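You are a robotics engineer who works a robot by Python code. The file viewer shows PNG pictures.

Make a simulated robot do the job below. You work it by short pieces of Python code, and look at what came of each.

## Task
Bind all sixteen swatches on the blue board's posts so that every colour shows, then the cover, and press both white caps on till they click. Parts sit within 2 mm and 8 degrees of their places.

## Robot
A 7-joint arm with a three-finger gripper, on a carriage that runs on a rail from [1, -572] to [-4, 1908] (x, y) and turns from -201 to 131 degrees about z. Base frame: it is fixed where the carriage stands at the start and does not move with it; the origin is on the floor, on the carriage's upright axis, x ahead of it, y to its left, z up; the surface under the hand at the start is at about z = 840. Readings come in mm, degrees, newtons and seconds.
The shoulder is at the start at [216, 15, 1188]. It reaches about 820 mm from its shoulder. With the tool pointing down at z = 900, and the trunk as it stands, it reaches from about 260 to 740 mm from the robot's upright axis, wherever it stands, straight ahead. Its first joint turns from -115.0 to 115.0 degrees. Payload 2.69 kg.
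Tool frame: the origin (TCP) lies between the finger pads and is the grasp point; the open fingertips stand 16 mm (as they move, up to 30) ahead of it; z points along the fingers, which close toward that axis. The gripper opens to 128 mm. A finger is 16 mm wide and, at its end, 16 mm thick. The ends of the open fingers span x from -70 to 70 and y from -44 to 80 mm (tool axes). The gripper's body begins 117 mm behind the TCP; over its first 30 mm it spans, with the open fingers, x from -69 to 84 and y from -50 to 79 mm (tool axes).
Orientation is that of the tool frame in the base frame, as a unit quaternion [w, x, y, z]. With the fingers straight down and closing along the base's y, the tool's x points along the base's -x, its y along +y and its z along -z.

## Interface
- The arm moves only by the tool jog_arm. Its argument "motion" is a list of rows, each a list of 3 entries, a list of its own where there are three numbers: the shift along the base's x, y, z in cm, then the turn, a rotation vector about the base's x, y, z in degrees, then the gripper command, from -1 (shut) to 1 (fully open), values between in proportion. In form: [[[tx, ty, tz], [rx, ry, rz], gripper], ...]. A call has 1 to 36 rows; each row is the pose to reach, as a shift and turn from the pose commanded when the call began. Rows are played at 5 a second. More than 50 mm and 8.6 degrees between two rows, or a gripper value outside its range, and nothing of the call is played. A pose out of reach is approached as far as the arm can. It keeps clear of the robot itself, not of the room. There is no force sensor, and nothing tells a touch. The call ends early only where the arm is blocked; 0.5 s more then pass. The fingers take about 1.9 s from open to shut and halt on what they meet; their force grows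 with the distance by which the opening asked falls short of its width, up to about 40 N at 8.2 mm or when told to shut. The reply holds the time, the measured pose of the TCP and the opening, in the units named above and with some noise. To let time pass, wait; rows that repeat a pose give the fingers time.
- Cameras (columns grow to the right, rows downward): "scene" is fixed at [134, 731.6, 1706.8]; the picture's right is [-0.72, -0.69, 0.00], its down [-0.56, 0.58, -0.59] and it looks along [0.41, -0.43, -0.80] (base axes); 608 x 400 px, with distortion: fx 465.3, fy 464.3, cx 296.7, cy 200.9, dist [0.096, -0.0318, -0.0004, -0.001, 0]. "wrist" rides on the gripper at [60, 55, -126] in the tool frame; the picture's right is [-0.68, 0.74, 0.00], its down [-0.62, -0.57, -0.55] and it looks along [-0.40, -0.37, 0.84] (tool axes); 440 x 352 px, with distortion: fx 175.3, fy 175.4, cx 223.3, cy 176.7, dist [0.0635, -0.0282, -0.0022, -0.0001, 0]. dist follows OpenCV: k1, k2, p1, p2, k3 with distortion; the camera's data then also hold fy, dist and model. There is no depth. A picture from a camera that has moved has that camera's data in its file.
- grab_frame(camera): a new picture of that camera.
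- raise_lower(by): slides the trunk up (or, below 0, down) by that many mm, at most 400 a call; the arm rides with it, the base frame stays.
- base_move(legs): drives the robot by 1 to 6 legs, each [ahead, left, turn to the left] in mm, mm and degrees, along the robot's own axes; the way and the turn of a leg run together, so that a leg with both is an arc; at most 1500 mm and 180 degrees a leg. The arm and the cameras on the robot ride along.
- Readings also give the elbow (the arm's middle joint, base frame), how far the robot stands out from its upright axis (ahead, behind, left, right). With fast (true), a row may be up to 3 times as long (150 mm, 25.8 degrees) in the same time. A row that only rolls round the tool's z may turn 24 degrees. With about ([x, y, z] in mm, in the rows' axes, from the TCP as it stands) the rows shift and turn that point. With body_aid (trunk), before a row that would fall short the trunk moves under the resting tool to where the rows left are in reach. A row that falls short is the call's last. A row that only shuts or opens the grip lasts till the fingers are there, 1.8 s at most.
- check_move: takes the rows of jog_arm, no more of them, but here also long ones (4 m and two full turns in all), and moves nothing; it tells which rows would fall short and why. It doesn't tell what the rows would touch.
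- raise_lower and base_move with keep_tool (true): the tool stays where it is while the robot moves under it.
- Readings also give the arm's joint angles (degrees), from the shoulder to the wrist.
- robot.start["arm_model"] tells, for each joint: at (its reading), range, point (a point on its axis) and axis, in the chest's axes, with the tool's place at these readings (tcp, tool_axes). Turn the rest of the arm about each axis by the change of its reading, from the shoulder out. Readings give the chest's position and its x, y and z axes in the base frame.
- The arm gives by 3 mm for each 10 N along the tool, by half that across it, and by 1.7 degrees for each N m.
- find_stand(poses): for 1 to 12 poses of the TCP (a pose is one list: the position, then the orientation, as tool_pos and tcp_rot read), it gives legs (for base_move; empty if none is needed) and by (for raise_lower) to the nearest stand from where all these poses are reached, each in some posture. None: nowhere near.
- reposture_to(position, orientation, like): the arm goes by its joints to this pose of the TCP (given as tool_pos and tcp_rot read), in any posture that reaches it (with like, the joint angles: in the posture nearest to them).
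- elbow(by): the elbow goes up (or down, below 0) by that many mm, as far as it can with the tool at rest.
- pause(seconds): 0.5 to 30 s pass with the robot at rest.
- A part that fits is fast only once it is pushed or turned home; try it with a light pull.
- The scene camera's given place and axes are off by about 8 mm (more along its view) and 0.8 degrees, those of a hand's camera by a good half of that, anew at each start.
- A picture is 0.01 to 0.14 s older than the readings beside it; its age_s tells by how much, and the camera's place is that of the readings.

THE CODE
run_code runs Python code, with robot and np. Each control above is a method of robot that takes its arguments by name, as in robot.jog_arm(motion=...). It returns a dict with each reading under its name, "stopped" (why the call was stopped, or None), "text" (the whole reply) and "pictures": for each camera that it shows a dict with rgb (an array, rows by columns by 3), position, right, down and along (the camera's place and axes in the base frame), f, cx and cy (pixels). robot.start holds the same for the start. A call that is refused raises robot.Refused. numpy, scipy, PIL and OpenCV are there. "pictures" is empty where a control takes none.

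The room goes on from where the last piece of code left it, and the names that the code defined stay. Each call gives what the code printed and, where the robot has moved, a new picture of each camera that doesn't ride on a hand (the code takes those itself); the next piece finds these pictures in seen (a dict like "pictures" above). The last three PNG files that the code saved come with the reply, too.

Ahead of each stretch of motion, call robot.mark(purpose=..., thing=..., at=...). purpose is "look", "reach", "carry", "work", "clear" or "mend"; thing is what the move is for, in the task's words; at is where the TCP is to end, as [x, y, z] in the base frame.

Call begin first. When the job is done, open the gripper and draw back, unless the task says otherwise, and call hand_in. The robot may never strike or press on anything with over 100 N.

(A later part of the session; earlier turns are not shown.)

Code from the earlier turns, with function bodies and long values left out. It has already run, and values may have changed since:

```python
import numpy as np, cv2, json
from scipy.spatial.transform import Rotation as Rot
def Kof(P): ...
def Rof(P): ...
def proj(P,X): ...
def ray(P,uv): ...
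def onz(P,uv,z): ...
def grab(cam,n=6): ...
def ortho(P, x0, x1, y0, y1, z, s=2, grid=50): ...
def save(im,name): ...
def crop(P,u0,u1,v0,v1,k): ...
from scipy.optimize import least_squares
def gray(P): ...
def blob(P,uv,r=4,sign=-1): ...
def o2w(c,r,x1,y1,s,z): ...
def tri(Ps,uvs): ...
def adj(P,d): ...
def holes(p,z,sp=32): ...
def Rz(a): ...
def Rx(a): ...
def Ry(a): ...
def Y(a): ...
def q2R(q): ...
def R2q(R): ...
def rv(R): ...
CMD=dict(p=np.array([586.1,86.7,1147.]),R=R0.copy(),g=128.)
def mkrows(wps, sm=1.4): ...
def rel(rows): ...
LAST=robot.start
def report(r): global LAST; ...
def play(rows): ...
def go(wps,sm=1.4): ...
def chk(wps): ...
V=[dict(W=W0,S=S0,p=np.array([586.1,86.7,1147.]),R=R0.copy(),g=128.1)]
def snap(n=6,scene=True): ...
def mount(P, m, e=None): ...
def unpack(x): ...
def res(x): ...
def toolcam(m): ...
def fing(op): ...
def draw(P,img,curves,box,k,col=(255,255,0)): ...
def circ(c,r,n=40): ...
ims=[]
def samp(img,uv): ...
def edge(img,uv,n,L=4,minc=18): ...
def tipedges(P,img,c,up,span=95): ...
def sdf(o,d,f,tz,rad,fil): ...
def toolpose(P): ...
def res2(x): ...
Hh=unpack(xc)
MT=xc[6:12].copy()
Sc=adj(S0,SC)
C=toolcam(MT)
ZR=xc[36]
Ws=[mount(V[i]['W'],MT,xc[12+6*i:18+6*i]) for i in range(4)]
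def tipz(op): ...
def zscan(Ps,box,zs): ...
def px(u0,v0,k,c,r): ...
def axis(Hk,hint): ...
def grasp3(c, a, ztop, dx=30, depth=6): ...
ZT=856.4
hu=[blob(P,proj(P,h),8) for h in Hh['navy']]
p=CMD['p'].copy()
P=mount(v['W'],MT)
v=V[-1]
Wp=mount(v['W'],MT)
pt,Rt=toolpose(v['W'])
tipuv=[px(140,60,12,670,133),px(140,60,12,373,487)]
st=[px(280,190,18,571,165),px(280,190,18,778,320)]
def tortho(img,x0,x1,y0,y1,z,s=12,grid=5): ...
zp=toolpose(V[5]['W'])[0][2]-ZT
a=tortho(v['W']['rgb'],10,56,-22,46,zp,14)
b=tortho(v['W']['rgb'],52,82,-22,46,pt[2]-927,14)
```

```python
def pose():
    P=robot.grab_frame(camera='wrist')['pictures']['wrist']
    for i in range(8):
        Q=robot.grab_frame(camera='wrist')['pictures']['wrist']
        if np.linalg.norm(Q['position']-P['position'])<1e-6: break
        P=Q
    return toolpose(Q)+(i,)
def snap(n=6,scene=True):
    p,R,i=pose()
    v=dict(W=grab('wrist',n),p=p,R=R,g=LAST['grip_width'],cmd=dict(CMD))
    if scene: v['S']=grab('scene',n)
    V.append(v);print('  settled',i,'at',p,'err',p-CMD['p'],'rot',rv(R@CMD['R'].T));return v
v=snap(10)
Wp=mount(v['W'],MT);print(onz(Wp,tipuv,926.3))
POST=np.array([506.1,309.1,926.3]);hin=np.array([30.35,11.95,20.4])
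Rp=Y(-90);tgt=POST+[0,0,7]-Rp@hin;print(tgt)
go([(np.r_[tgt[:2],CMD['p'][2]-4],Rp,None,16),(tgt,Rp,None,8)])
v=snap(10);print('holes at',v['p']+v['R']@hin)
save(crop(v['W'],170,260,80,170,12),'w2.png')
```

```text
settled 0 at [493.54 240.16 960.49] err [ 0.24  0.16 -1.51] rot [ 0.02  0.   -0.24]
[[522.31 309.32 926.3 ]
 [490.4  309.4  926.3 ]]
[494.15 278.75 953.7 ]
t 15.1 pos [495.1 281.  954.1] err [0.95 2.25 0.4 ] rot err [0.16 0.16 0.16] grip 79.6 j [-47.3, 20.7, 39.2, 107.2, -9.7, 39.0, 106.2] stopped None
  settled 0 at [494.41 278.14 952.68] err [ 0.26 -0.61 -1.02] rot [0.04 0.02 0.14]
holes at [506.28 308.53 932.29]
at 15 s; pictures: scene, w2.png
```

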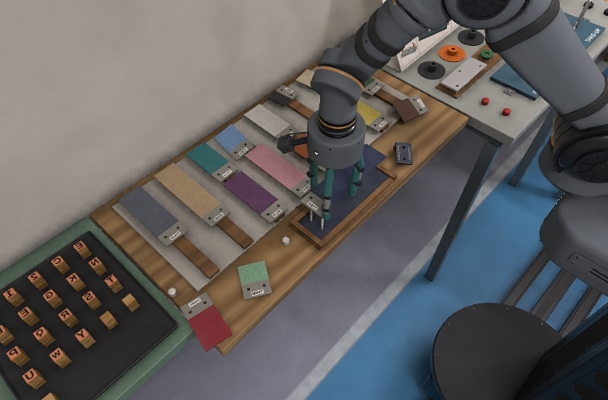

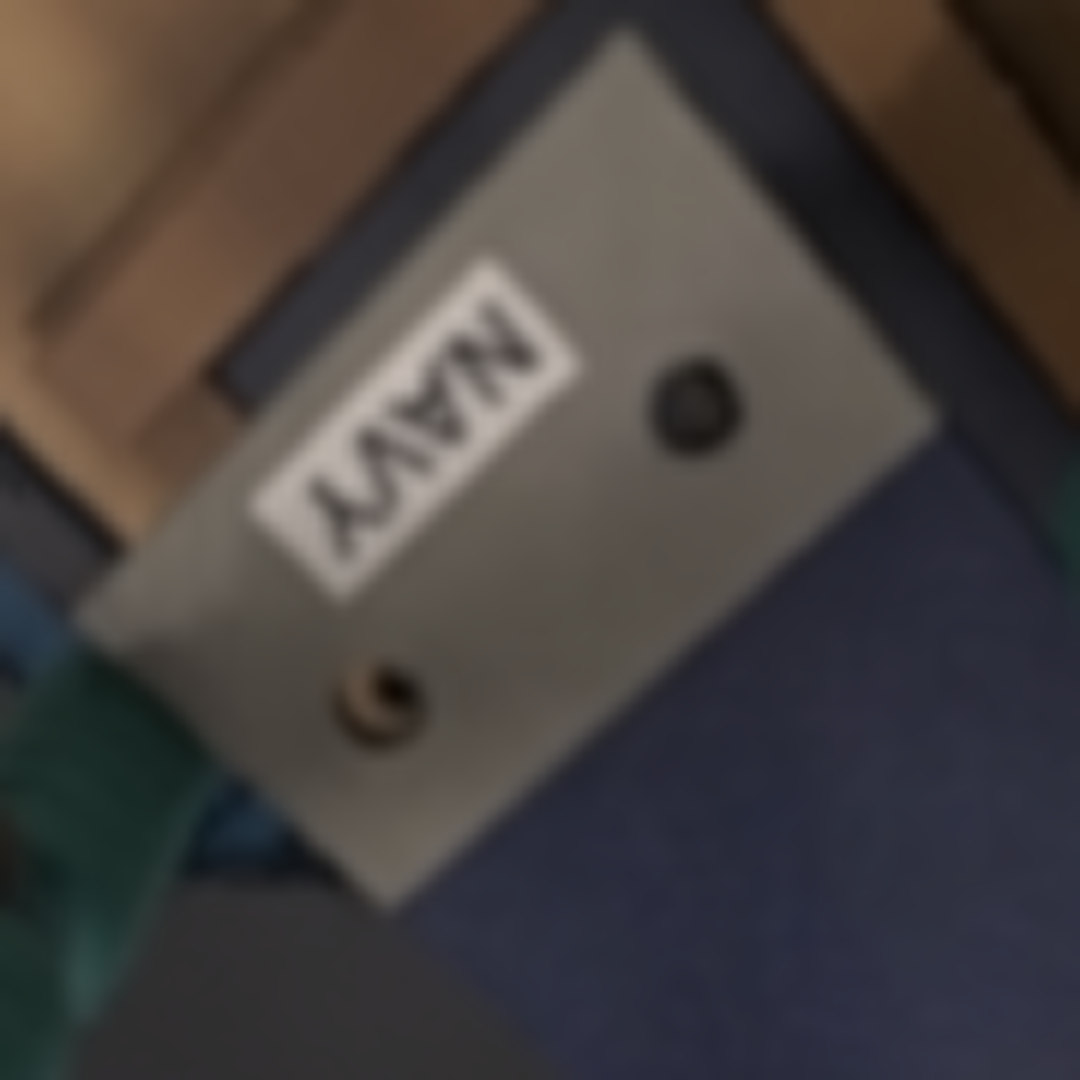

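```python
POST=np.array([506.3,309.3,926.3])
d=POST-(v['p']+v['R']@hin);d[2]=0
p=CMD['p']+d
play([(p+[0,0,-.5],Rp,73.),(p+[0,0,-2],Rp,73.),(p+[0,0,-5],Rp,73.),(p+[0,0,-9],Rp,73.),(p+[0,0,-13],Rp,73.)])
v=snap(10);print('holes at',v['p']+v['R']@hin)
save(np.hstack([crop(v['W'],170,260,80,170,9),crop(V[-2]['W'],170,260,80,170,9)]),'w2.png')
```

```text
t 16.4 pos [493.2 280.6 950.8] err [-0.97  1.08 10.1 ] rot err [ 1.46 -0.49  0.49] grip 79.2 j [-47.0, 20.9, 39.6, 108.0, -7.2, 36.6, 104.4] stopped None
  settled 0 at [493.53 280.24 951.11] err [-0.64  0.72 10.41] rot [ 1.46 -0.41  0.31]
holes at [505.45 311.16 931.58]
at 16 s; pictures: scene, w2.png
```

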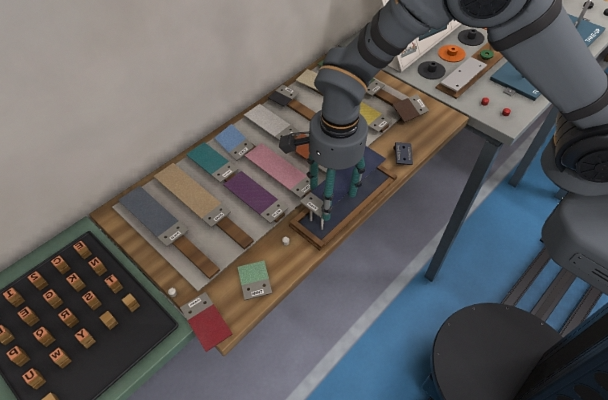

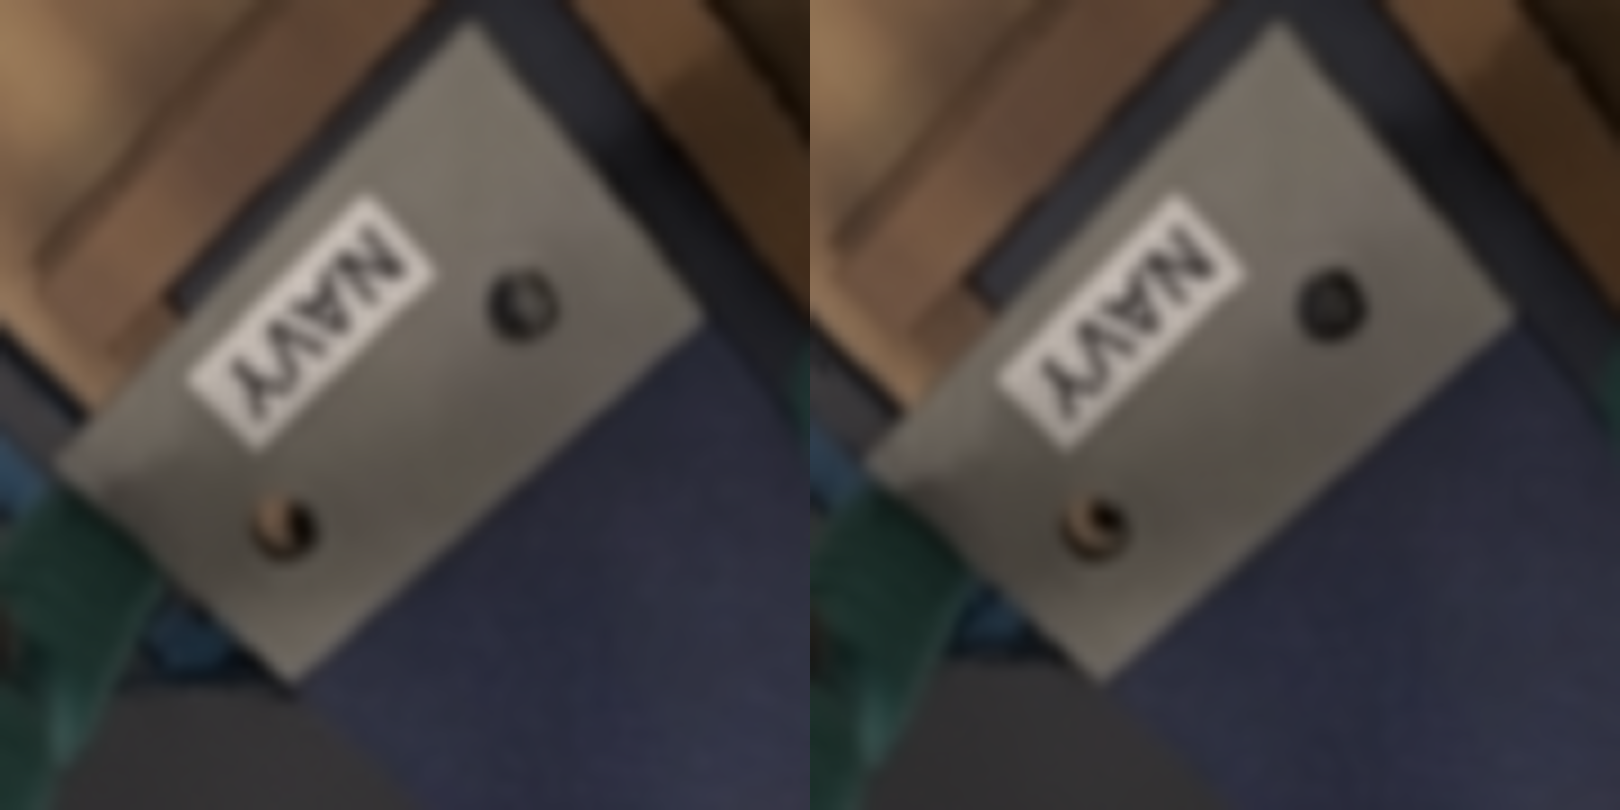

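```python
for i in range(len(V)-5,len(V)):
    v=V[i];P=mount(v['W'],MT);p,R=toolpose(v['W'])
    out=[]
    for k in ('rose','rust'):
        uv=proj(P,Hh[k])
        if (uv>10).all() and (uv<[430,342]).all(): out.append((onz(P,[blob(P,u,6) for u in uv],ZR)-Hh[k])[:,:2].ravel())
    print(i,p,out)
ims=[]
for v in V[-3:]:
    P=mount(v['W'],MT)
    ims.append(ortho(P,470,570,290,360,852,6,10))
save(np.hstack(ims),'a.png')
ims=[]
for v in V[-2:]:
    t=tortho(v['W']['rgb'],22,38,-12,36,20.4,30,2).astype(float);ims.append(np.clip(t*1.8,0,255))
save(np.vstack(ims),'b.png')
```

```text
Traceback (most recent call last):
  File "code19", line 7, in <module>
    if (uv>10).all() and (uv<[430,342]).all(): out.append((onz(P,[blob(P,u,6) for u in uv],ZR)-Hh[k])[:,:2].ravel())
                                                                  ~~~~^^^^^^^
  File "code4", line 10, in blob
    x=xx[m];y=yy[m];z=g[y,x]
                      ~^^^^^
IndexError: index 1780 is out of bounds for axis 0 with size 352
at 16 s; pictures: none, as the robot has not moved
```

```python
_blob=blob
def blob(P,uv,r=4,sign=-1):
    try:
        o=_blob(P,uv,r,sign)
        return o if np.linalg.norm(o-uv)<r else np.array([np.nan,np.nan])
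    except Exception: return np.array([np.nan,np.nan])
for i in range(len(V)-5,len(V)):
    v=V[i];P=mount(v['W'],MT);p,R=toolpose(v['W'])
    out=[]
    for k in ('rose','rust','plum'):
        uv=proj(P,Hh[k])
        if (uv>10).all() and (uv<[430,342]).all(): out.append((k,(onz(P,[blob(P,u,6) for u in uv],ZR)-Hh[k])[:,:2].ravel()))
    print(i,p,out)
ims=[]
for v in V[-3:]:
    P=mount(v['W'],MT)
    ims.append(ortho(P,470,570,290,360,852,8,10))
save(np.hstack(ims),'a.png')
ims=[]
for v in V[-2:]:
    t=tortho(v['W']['rgb'],22,38,-12,36,20.4,30,2).astype(float);ims.append(np.clip(t*1.8,0,255))
save(np.vstack(ims),'b.png')
```

```text
6 [619.73 161.12 963.96] [('rose', array([-0.28,  0.78,   nan,   nan])), ('rust', array([7.07, 3.49,  nan,  nan])), ('plum', array([-0.34,  0.39, -0.31,  0.24]))]
7 [493.54 240.16 960.49] [('rose', array([0.18, 0.45, 0.26, 0.55])), ('rust', array([0.33, 0.73, 0.38, 0.38]))]
8 [493.54 240.16 960.49] [('rose', array([0.18, 0.45, 0.26, 0.55])), ('rust', array([0.32, 0.73, 0.39, 0.38]))]
9 [494.41 278.14 952.68] [('rose', array([-0.19, -2.05,  0.02, -1.97])), ('rust', array([-0.05, -1.95,  0.01, -2.39]))]
10 [493.53 280.24 951.11] [('rose', array([-0.34, -0.18, -0.38, -0.27])), ('rust', array([-0.33, -0.37, -0.45, -0.62]))]
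at 16 s; pictures: a.png, b.png
```

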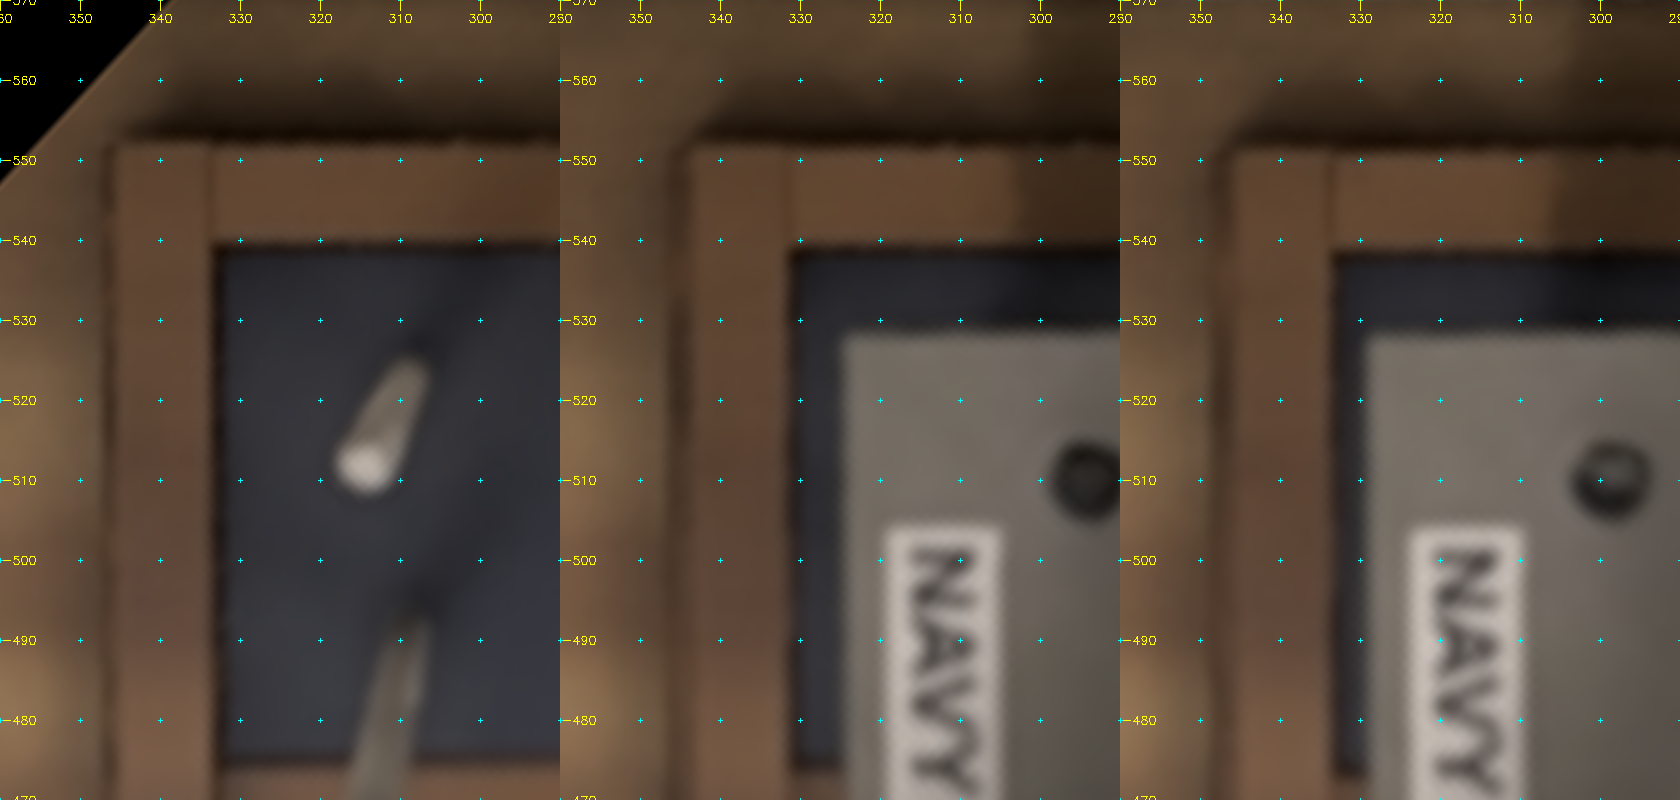

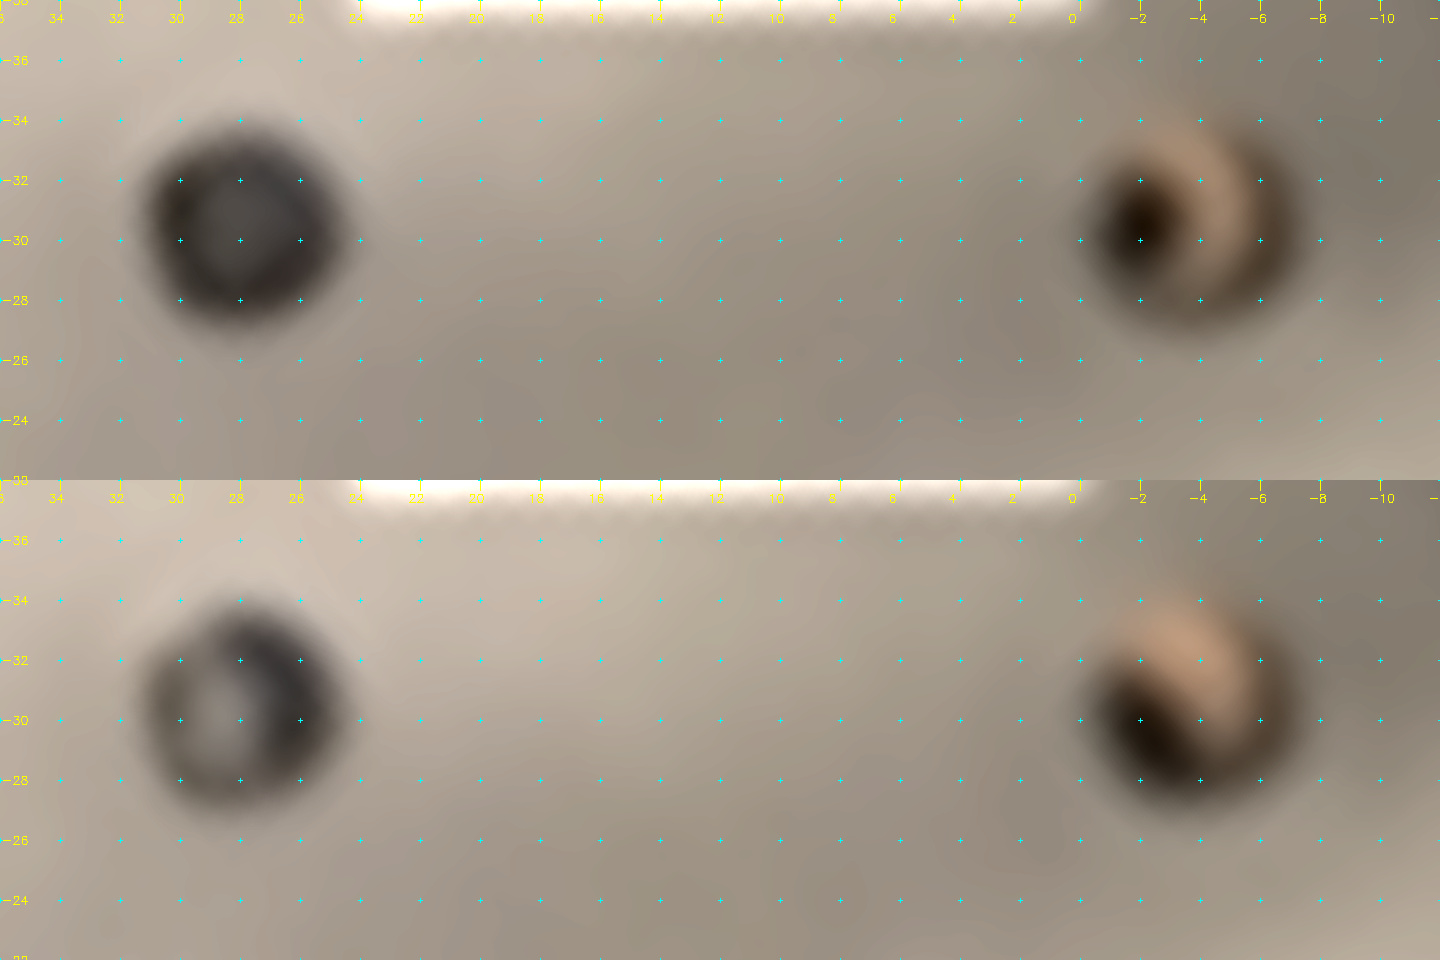

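```python
def edgepos(P,pts,nrm,z,L=5,sgn=0):
    # world position of an edge along nrm, averaged over pts
    t=np.arange(-L,L+.01,.1);X=np.c_[pts,np.full(len(pts),z)][:,None,:]+t[None,:,None]*np.r_[nrm,0]
    pr=samp(P['rgb'],proj(P,X));f=(pr[...,0]-pr[...,2]).mean(0)
    g=np.gradient(cv2.GaussianBlur(f[None].astype(np.float32),(0,0),3)[0])*sgn
    i=np.argmax(g);w=np.clip(g-g[i]*.4,0,None)*(abs(t-t[i])<2.5);return (w*t).sum()/w.sum()
def rim(P):
    ey=333+edgepos(P,np.c_[np.linspace(505,534,30),np.full(30,333)],[0,1],852,sgn=1)
    ex=539+edgepos(P,np.c_[np.full(30,539),np.linspace(310,329,30)],[1,0],852,sgn=1)
    return np.array([ex,ey])
RIM=rim(mount(V[8]['W'],MT));POST=np.array([506.35,309.35,926.3])
print(RIM,[rim(mount(V[i]['W'],MT))-RIM for i in (7,9,10)])
def truepose(v):
    e=rim(mount(v['W'],MT))-RIM;return v['p']-np.r_[e,0],v['R']
for i in (9,10): p,R=truepose(V[i]);print(p+R@hin-POST)
robot.mark(purpose='mend',thing='navy swatch',at=[494,279,954])
p=CMD['p'].copy();tg=np.array([494.3,278.7,954.5])
play([(p+[0,0,5],Rp,73.),(p+[0,0,10],Rp,73.),(np.r_[p[:2],tg[2]],Rp,73.),(tg,Rp,73.)])
v=snap();p,R=truepose(v);print(p,p+R@hin-POST,v['W']['age_s'])
r=robot.pause(seconds=.5);report(r)
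v=snap();p,R=truepose(v);print(p,p+R@hin-POST,v['W']['age_s'])
save(np.clip(tortho(v['W']['rgb'],22,38,-12,36,20.4,30,2)*1.8,0,255),'b.png')
```

```text
[539.42 333.11] [array([0., 0.]), array([-0.38, -1.94]), array([-0.91,  0.28])]
[0.31 1.12 5.99]
[0.01 1.54 5.28]
t 17.4 pos [494.6 280.9 954.9] err [0.3 2.2 0.4] rot err [-0.    0.16  0.24] grip 79.2 j [-47.3, 20.6, 39.2, 107.1, -9.8, 39.1, 106.1] stopped None
  settled 0 at [494.32 279.51 953.03] err [ 0.02  0.81 -1.47] rot [0.07 0.11 0.15]
[495.38 279.98 953.03] [0.87 1.04 6.35] 0.048
t 17.9 pos [494.6 280.9 954.9] err [0.3 2.2 0.4] rot err [-0.    0.16  0.24] grip 79.2 j [-47.3, 20.6, 39.2, 107.2, -9.8, 39.1, 106.2] stopped None
  settled 0 at [494.3  279.52 952.94] err [ 0.    0.82 -1.56] rot [0.06 0.1  0.12]
[495.31 279.87 952.94] [0.81 0.92 6.25] 0.025
at 18 s; pictures: scene, b.png
```

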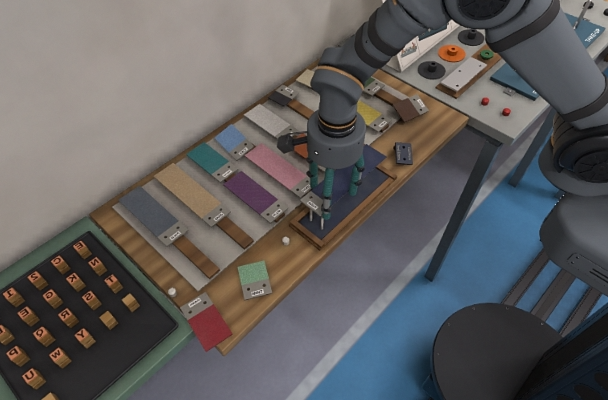

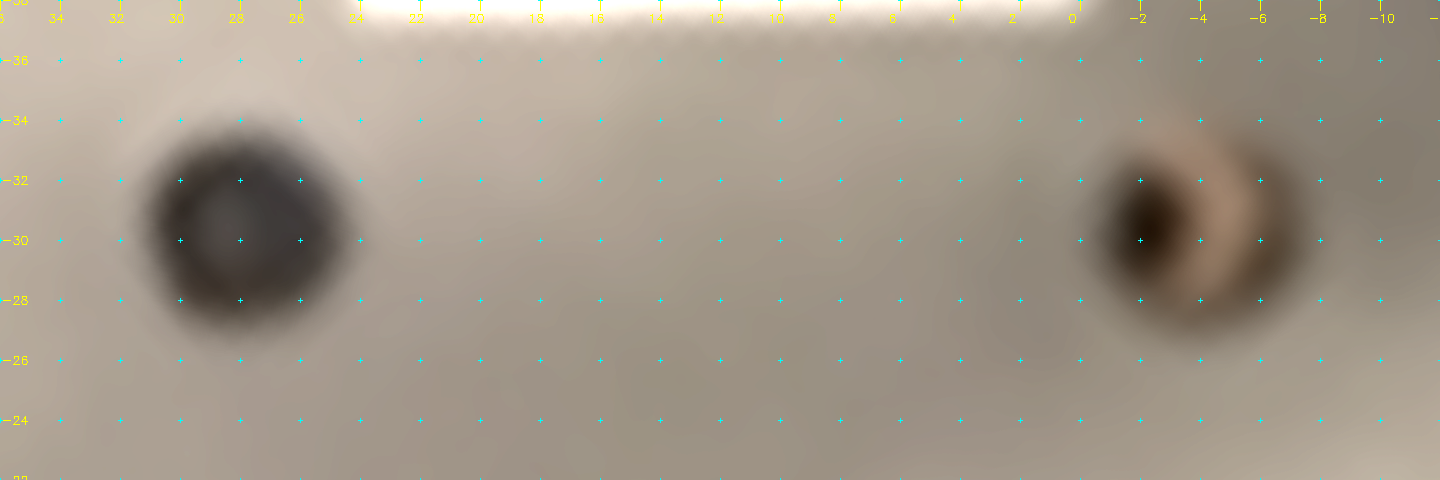

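```python
tg=CMD['p']+[-.75,-1.0,-1]
play([(tg,Rp,73.)])
v=snap();p,R=truepose(v);print(p,p+R@hin-POST)
save(np.clip(tortho(v['W']['rgb'],22,38,-12,36,20.4,30,2)*1.8,0,255),'b.png')
```

```text
t 18.5 pos [493.1 280.  953.1] err [-0.45  2.3  -0.4 ] rot err [-0.    0.16  0.24] grip 79.2 j [-47.3, 20.8, 39.1, 107.7, -9.7, 38.6, 106.2] stopped None
  settled 0 at [494.04 279.26 953.91] err [0.49 1.56 0.41] rot [0.09 0.01 0.24]
[494.11 278.84 953.91] [-0.43 -0.08  7.26]
at 18 s; pictures: scene, b.png
```

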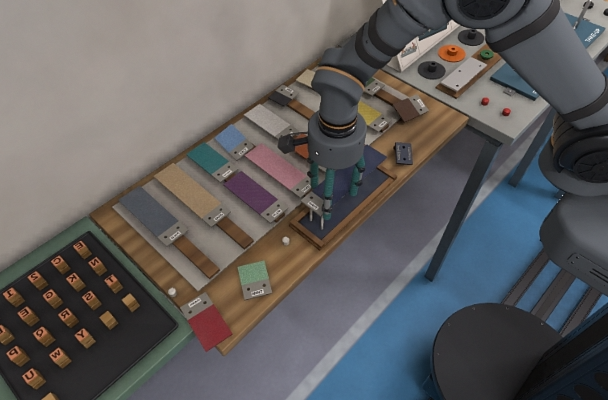

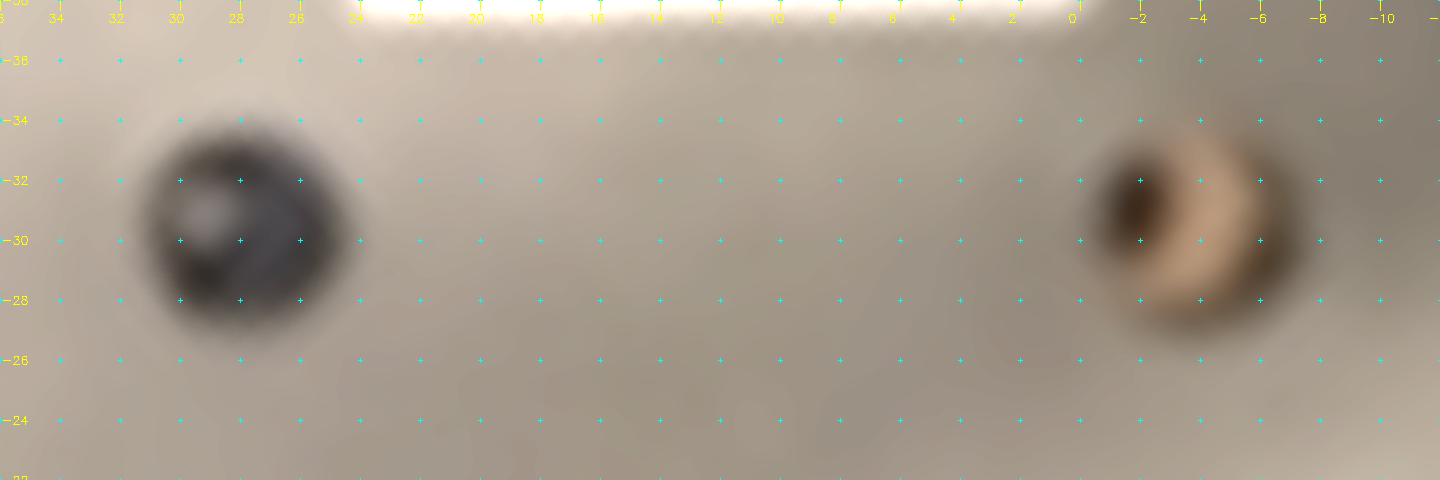

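```python
robot.mark(purpose='carry',thing='navy swatch',at=[494,279,882])
p=CMD['p']+[.25,0,0]
play([(p+[0,0,-2],Rp,73.),(p+[0,0,-5],Rp,73.),(p+[0,0,-8],Rp,73.),(p+[0,0,-11],Rp,73.)])
v=snap();p,R=truepose(v);print(p,p+R@hin-POST)
save(np.clip(tortho(v['W']['rgb'],22,38,-12,36,20.4,30,2)*1.4,0,255),'b.png')
```

```text
t 19.7 pos [493.2 279.2 941.8] err [-0.6  1.5 -0.7] rot err [-0.    0.16  0.24] grip 79.2 j [-47.4, 21.0, 40.7, 107.8, -9.1, 36.6, 106.6] stopped None
  settled 0 at [494.09 277.52 942.7 ] err [ 0.29 -0.18  0.2 ] rot [0.05 0.06 0.21]
[494.34 278.15 942.7 ] [-0.18 -0.79 -3.99]
at 20 s; pictures: scene, b.png
```

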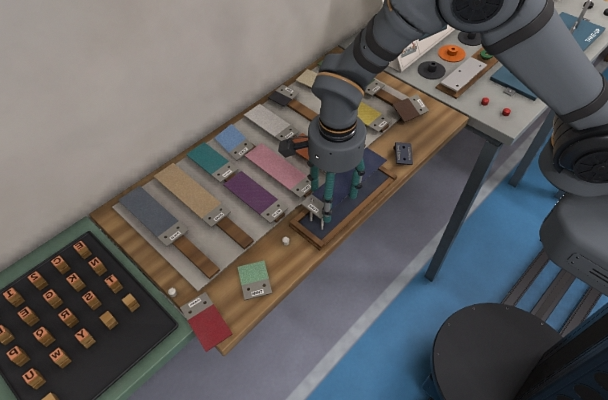

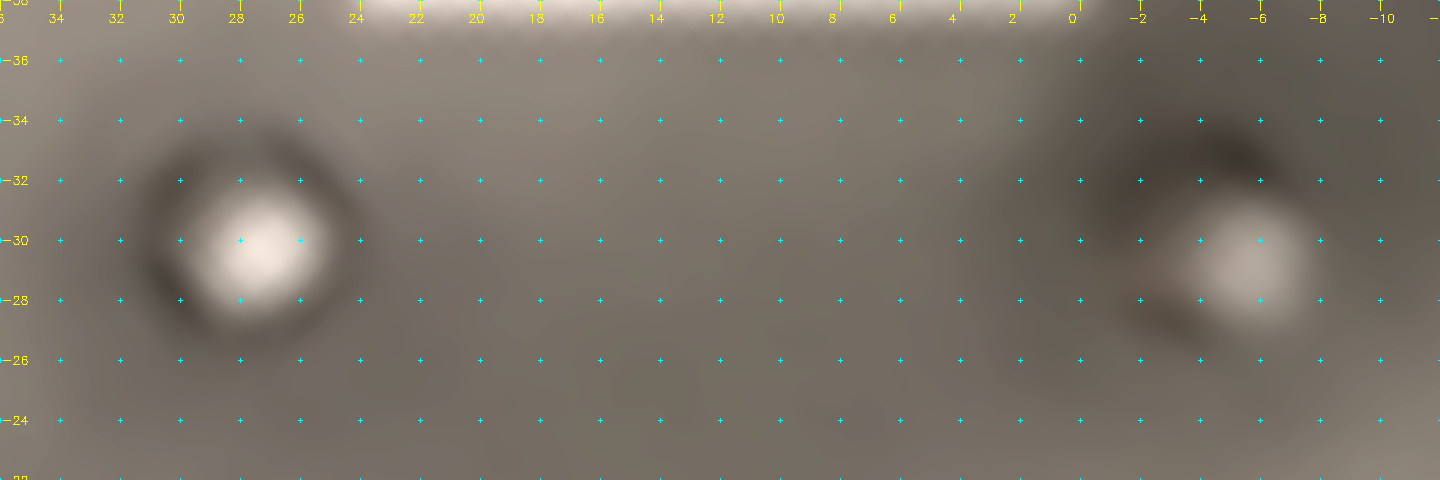

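```python
P6=adj(mount(V[6]['W'],MT),[.3,-.4,0,0,0,0]);P8=adj(mount(V[8]['W'],MT),[-.25,-.5,0,0,0,0])
def prof(P,y0,y1,z,x0=450,x1=565):
    xs=np.arange(x0,x1,.25);X=np.stack(np.broadcast_arrays(xs[:,None],np.linspace(y0,y1,20)[None,:],z),-1);return xs,samp(P['rgb'],proj(P,X)).mean(1)
rows=[]
for P,ys in ((P6,(215,235)),(P8,(318,328)),(Sc,(215,235)),(Ws[0],(140,180))):
    xs,pr=prof(P,*ys,852);rows.append(np.repeat(pr[None],40,0))
im=cv2.resize(np.clip(np.vstack(rows)*1.5,0,255).astype(np.uint8),None,fx=4,fy=3)
for xx in range(450,565,5): cv2.line(im,((xx-450)*16,0),((xx-450)*16,10),(255,255,0),1);cv2.putText(im,str(xx),((xx-450)*16,24),0,.4,(255,255,0),1)
save(im,'a.png');print(P6['position'],P8['position'])
```

```text
[ 697.38  165.81 1095.03] [ 544.78  297.67 1091.54]
at 20 s; pictures: a.png
```

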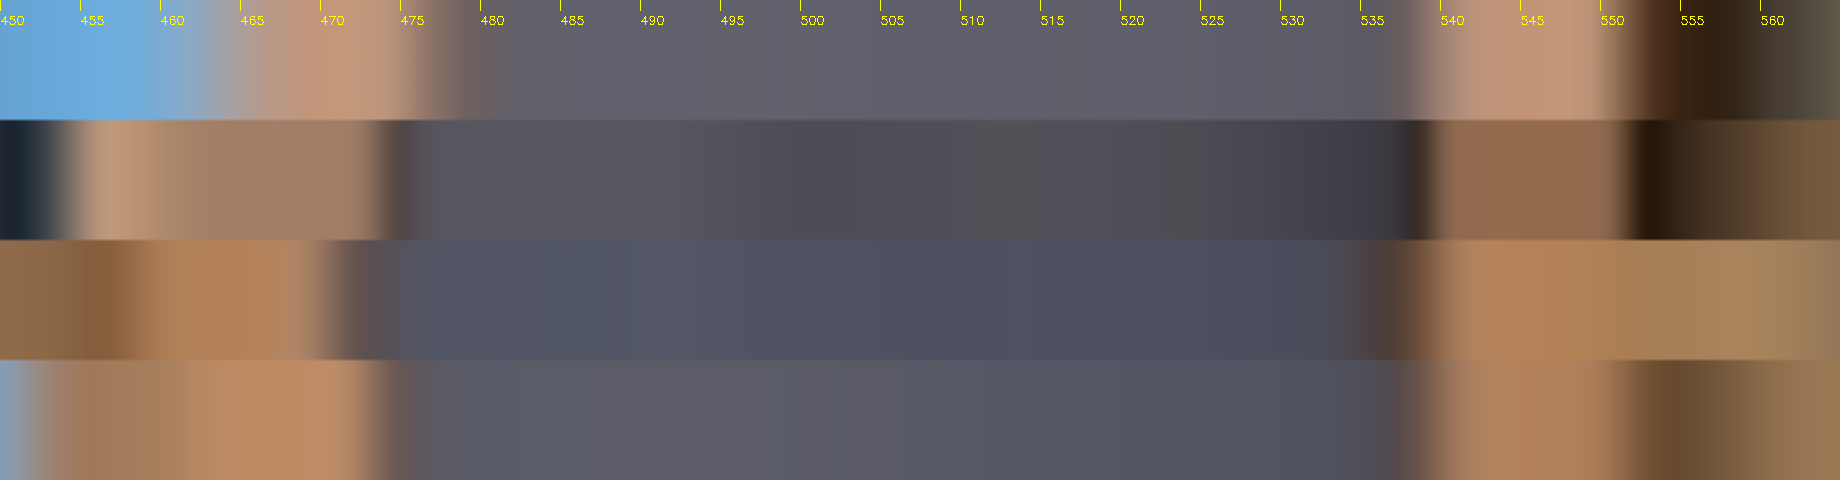

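```python
p=CMD['p'].copy()
go([(np.r_[p[:2],890],Rp,None,16),(np.r_[p[:2],881.5],Rp,None,8)])
v=snap();save(crop(v['W'],0,440,0,352,3),'w1.png')
if abs(LAST['tool_pos'][2]-881.5)<2.5:
    robot.mark(purpose='clear',thing='navy swatch',at=[500,285,962])
    play([(CMD['p'],Rp,96.)])
    go([(np.r_[p[:2],962],Rp,96,30)])
    v=snap();save(crop(v['W'],0,440,0,352,3),'w2.png');save(crop(v['S'],280,400,140,260,9),'s.png')
```

```text
t 21.2 pos [492.6 278.2 881.5] err [-1.2  0.5 -0. ] rot err [ 0.   -0.32  0.08] grip 79.2 j [-48.4, 22.2, 50.5, 107.2, -6.4, 25.5, 109.6] stopped None
  settled 0 at [492.6  276.74 881.47] err [-1.2  -0.96 -0.03] rot [-0.03 -0.26  0.21]
t 22.0 pos [492.2 278.6 881.2] err [-1.6  0.9 -0.3] rot err [ 0.08 -0.24  0.08] grip 95.8 j [-48.4, 22.2, 50.6, 107.3, -6.4, 25.4, 109.7] stopped None
t 23.4 pos [490.7 280.4 961.7] err [-3.1  2.7 -0.3] rot err [ 0.   -0.32  0.08] grip 95.8 j [-47.3, 20.6, 37.5, 108.2, -10.1, 39.4, 106.5] stopped None
  settled 0 at [491.62 277.11 960.13] err [-2.18 -0.59 -1.87] rot [ 0.09 -0.28  0.09]
at 23 s; pictures: scene, w1.png, w2.png, s.png
```

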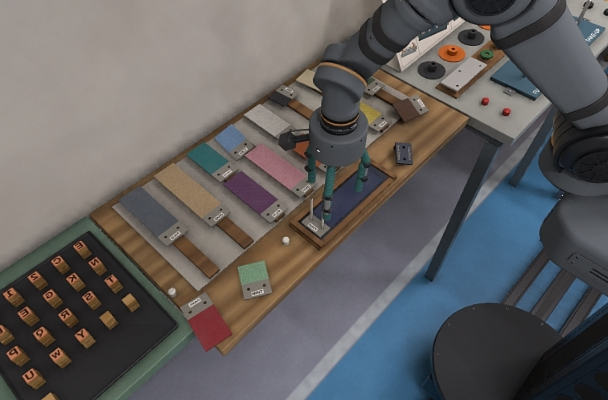

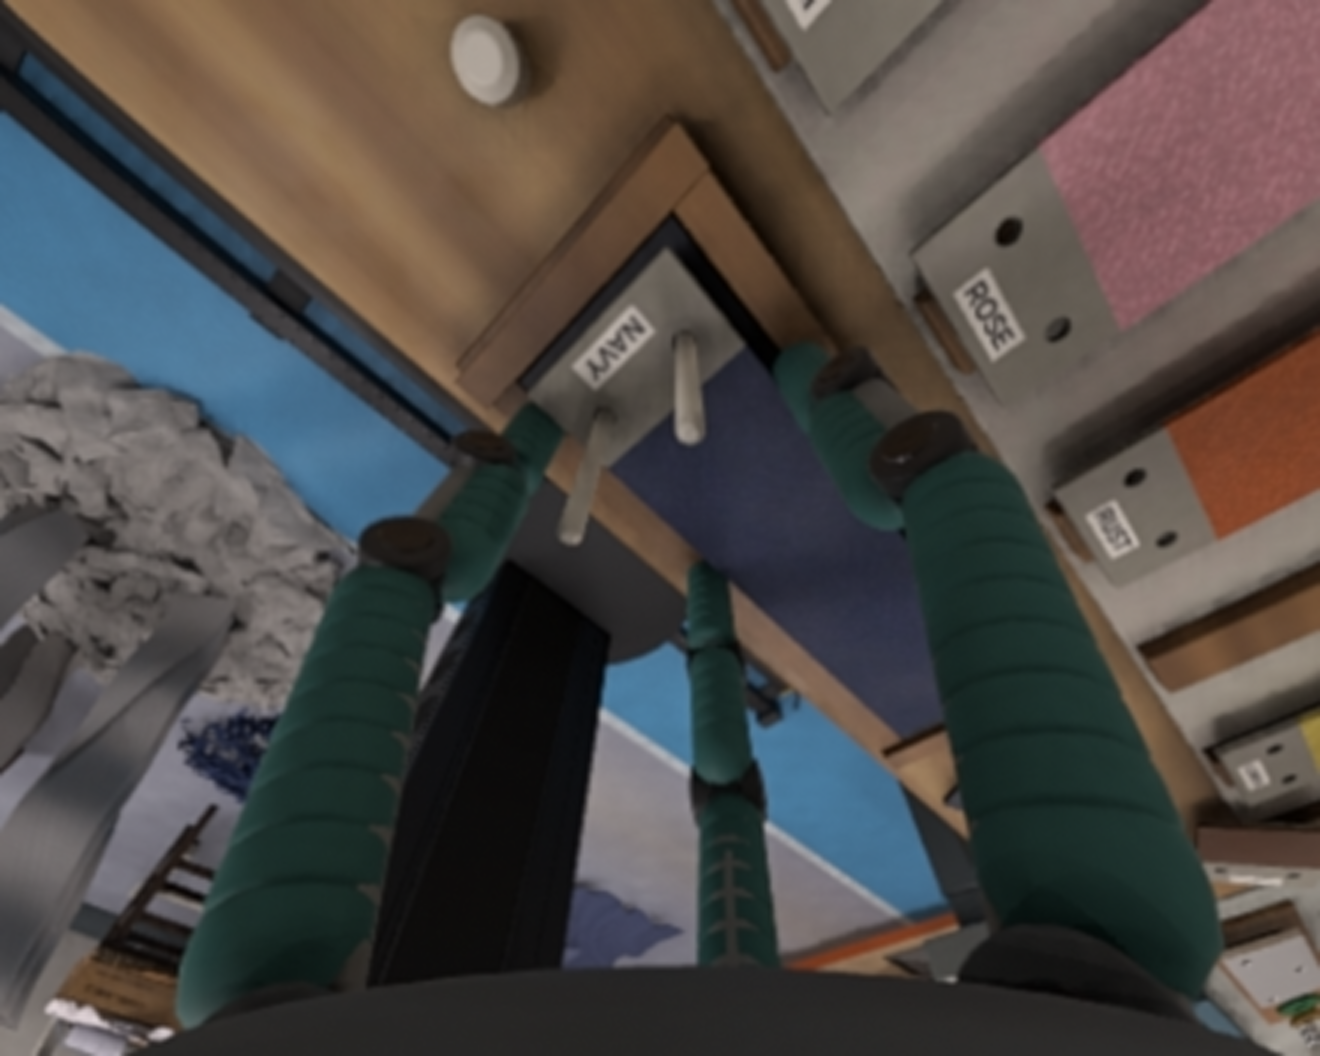

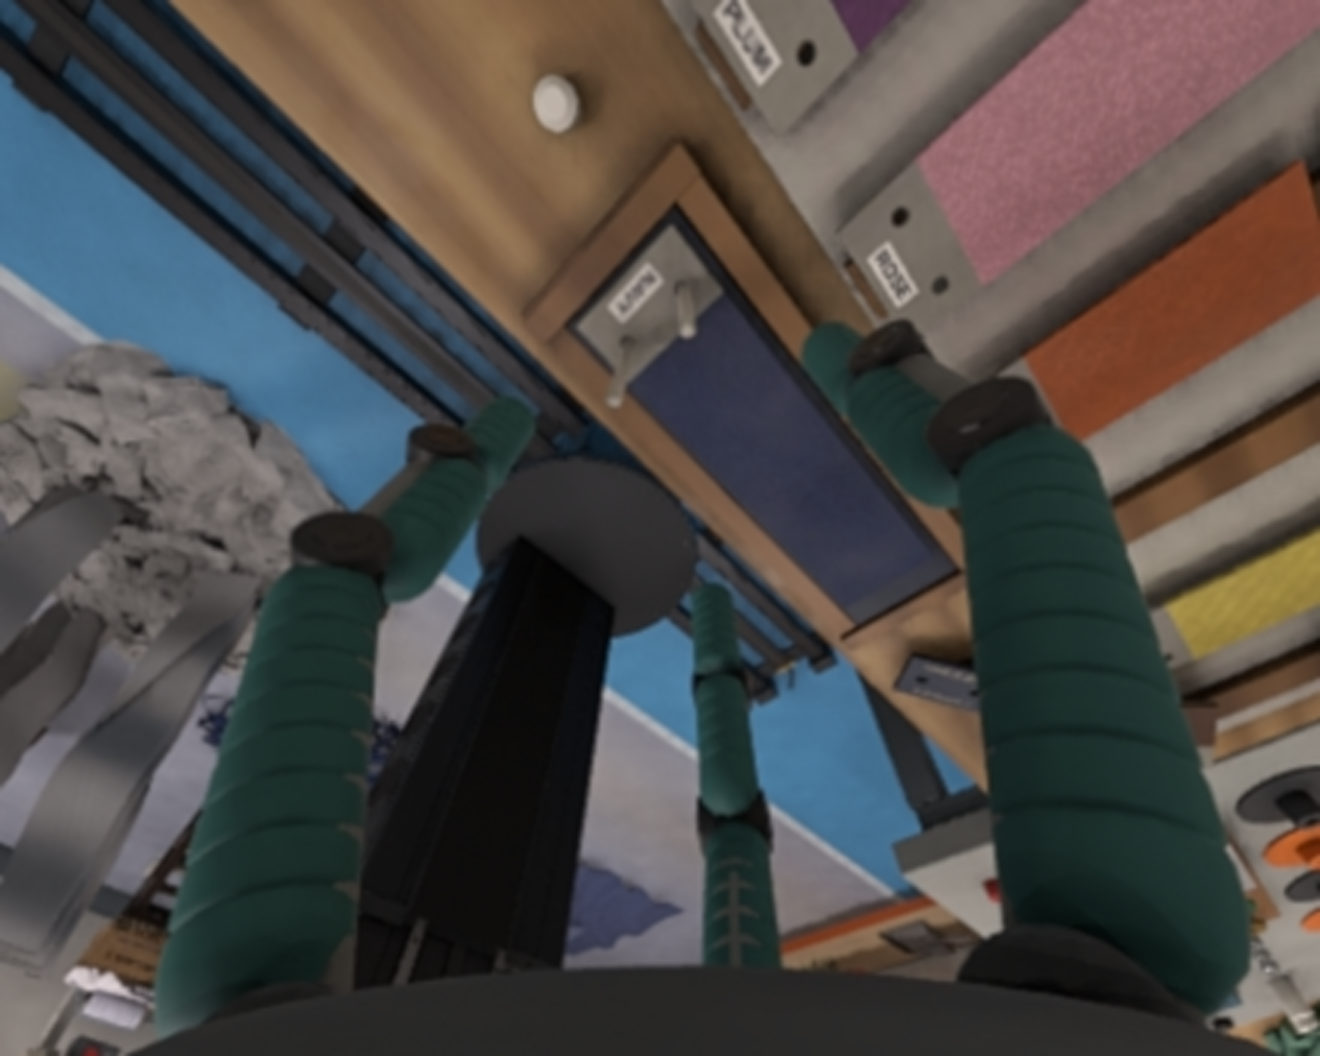

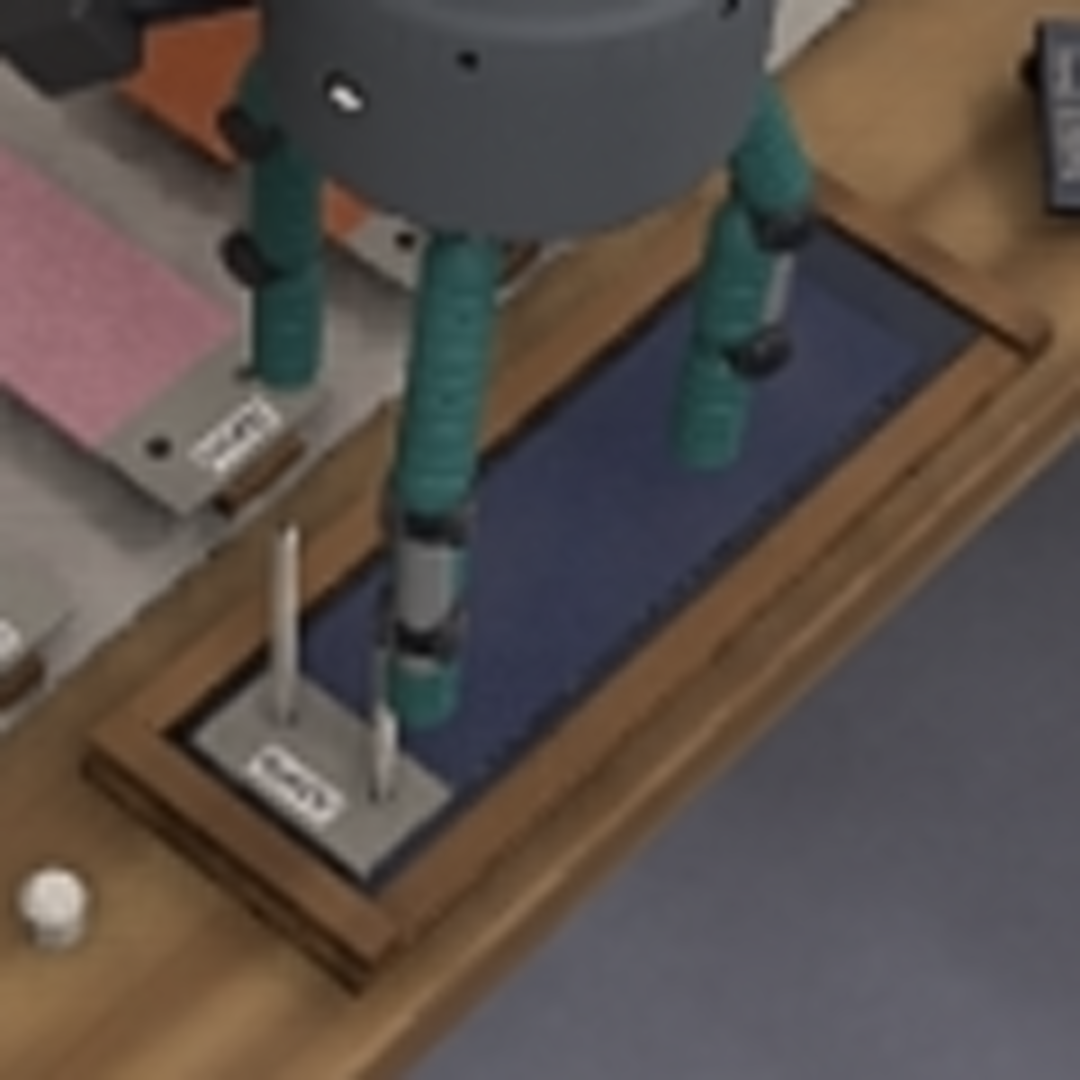

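```python
def fmask(op,m=1.5):
    M=np.zeros((352,440),np.uint8);R=op/2+8;tz=tipz(op)
    for a in np.radians([90,-30,210]):
        e=np.array([np.cos(a),np.sin(a),0])
        for (r0,z0,r1,z1,rad) in ((R,tz-3,R,tz-62,8.3),(R+8,tz-32,R+7,tz-66,8.5),(R+3,tz-68,(R+33)/2+2,-80,10),((R+33)/2+2,-80,35,-108,11)):
            for t in np.linspace(0,1,25):
                c=e*(r0+(r1-r0)*t)+[0,0,z0+(z1-z0)*t];d=c-C['position'];n=np.linalg.norm(d);d/=n
                u=np.cross(d,[0,0,1]);u/=np.linalg.norm(u);w=np.cross(d,u);an=np.linspace(0,6.28,20)[:,None]
                uv=proj(C,c+(rad+m)*(u*np.cos(an)+w*np.sin(an)))
                if (uv>-900).all(): cv2.fillPoly(M,[np.round(uv).astype(np.int32)],1)
    M[318:]=1;return M
TH=4.
def model(L,hdr=True):
    # plate frame: origin between the holes on the top face, x to the header end, z up
    E=[]
    for y in np.arange(-24,24.1,2):
        E.append(((-12,y,0),(1,0,0),0,'b'));E.append(((20,y,0),(1,0,0),1,'e'));E.append(((-L,y,0),(-1,0,0),1,'f'))
    for x_ in np.r_[np.arange(-8,17,2.),np.arange(-L+4,-15,4.)]:
        for s in (1,-1): E.append(((x_,28*s,0),(0,s,0),1,'s'))
    return E
def fitplate(views,p,R,L,pri=(3,3,3,2,2,2),its=(4,2.5,2),use='befs',holes_=None,verbose=False):
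    p0,R0_=np.array(p,float),R.copy();p=p0.copy();E=[e for e in model(L) if e[3] in use]
    for Ls in its:
        ob=[]
        for P,M in views:
            o=[]
            for X,n,side,kind in E:
                X=np.array(X,float);n=np.array(n,float);Xw=p+R@X;vis=(P['position']-Xw)@R
                if side and vis@n>0:
                    wpx=np.linalg.norm(proj(P,Xw)-proj(P,Xw-R[:,2]*TH))*(vis@n)/np.linalg.norm(vis[:2])
                    if wpx>1.: continue
                    X=X-[0,0,TH/2];Xw=p+R@X
                uv=proj(P,Xw)
                if not(6<uv[0]<P['rgb'].shape[1]-6 and 6<uv[1]<P['rgb'].shape[0]-6): continue
                t=proj(P,Xw+R@np.cross(n,[0,0,1]))-uv;nn=np.array([t[1],-t[0]]);nn/=np.linalg.norm(nn)
                if M is not None and any(M[int(q[1]+.5),int(q[0]+.5)] for q in (uv,uv+nn*2,uv-nn*2)): continue
                e=edge(P['rgb'],uv,nn,Ls,12)
                if e is not None: o.append((X,e,nn,kind))
            if o: ob.append((P,np.array([a[0] for a in o]),np.array([a[1] for a in o]),np.array([a[2] for a in o]),[a[3] for a in o]))
        def f(d):
            Rn=R0_@Rot.from_rotvec(np.radians(d[3:])).as_matrix();pn=p0+d[:3]
            r=[((proj(P,X@Rn.T+pn)-e)*nn).sum(1)/.3 for P,X,e,nn,_ in ob]
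            if holes_: r+=[(proj(P,pn+Rn@[0,16*s,-.6])-uv)/.12 for P,s,uv in holes_]
            return np.concatenate(r+[d/pri])
        q=least_squares(f,np.r_[p-p0,rv(R0_.T@R)],loss='cauchy',f_scale=1.);p=p0+q.x[:3];R=R0_@Rot.from_rotvec(np.radians(q.x[3:])).as_matrix()
    kinds=np.array(sum([o[4] for o in ob],[]));r=q.fun[:len(kinds)]*.3
    info={k:(int((kinds==k).sum()),round(float(np.median(abs(r[kinds==k]))),2)) for k in 'befs' if (kinds==k).any()}
    return p,R,info
def outline(p,R,L):
    cs=[np.array([[20,28,0],[20,-28,0],[-L,-28,0],[-L,28,0],[20,28,0.]]),np.array([[-12,28,0],[-12,-28,0.]])]
    cs=[np.concatenate([np.linspace(a,b,15) for a,b in zip(c[:-1],c[1:])]) for c in cs]+[circ([0,16*s,0],3.3) for s in (1,-1)]
    return [c@R.T+p for c in cs]
RF=np.diag([1.,-1,-1])
def inhand(v,L,p,R=RF,**k):
    P=dict(C);P['rgb']=v['W']['rgb'];return fitplate([(P,fmask(v['g']))],p,R,L,**k)
for i in (5,6,8,9,11,12,13,14):
    p,R,info=inhand(V[i],195,[30,12,21]);print(i,round(V[i]['g']),p,rv(R@RF.T),info)
for i in (len(V)-1,):
    P=mount(V[i]['W'],MT);pn,Rn,info=fitplate([(P,fmask(96))],[505,309,852],Rz(90),195);print(pn,rv(Rn@Rz(-90)),info,rim(P)-RIM)
im=V[8]['W']['rgb'].copy();M=fmask(80);im[M>0]=im[M>0]*.6+[90,0,0]
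p,R,info=inhand(V[8],195,[30,12,21]);save(draw(C,im,outline(p,R,195),(0,440,0,352),3),'a.png')
```

```text
5 80 [29.95 11.55 21.48] [-0.44  0.03 -0.03] {'b': (25, 0.06), 'e': (25, 0.08), 's': (41, 0.1)}
6 80 [29.78 11.43 22.27] [-0.79 -0.97 -0.2 ] {'b': (25, 0.04), 'e': (23, 0.69), 's': (43, 0.17)}
8 80 [30.1  11.74 20.99] [-1.24 -1.04 -0.39] {'b': (25, 0.02), 'e': (25, 0.09), 's': (41, 0.17)}
9 80 [30.18 11.82 20.79] [-1.54 -1.45 -0.34] {'b': (25, 0.03), 'e': (25, 0.09), 's': (42, 0.11)}
11 79 [30.13 11.84 20.5 ] [-0.56 -1.08 -0.27] {'b': (25, 0.03), 'e': (25, 0.06), 's': (43, 0.15)}
12 79 [30.13 11.83 20.5 ] [-0.74 -1.09 -0.29] {'b': (25, 0.03), 'e': (25, 0.07), 's': (42, 0.13)}
13 79 [30.12 11.85 20.45] [-0.79 -0.88 -0.3 ] {'b': (25, 0.03), 'e': (25, 0.11), 's': (43, 0.14)}
14 79 [30.14 11.86 20.58] [-0.92 -1.94 -0.32] {'b': (25, 0.03), 'e': (25, 0.09), 's': (42, 0.17)}
[503.86 307.44 852.7 ] [-4.59 -0.89  0.16] {'b': (25, 0.08), 'e': (25, 0.19), 's': (81, 0.29)} [-1.52 -1.74]
at 23 s; pictures: a.png
```

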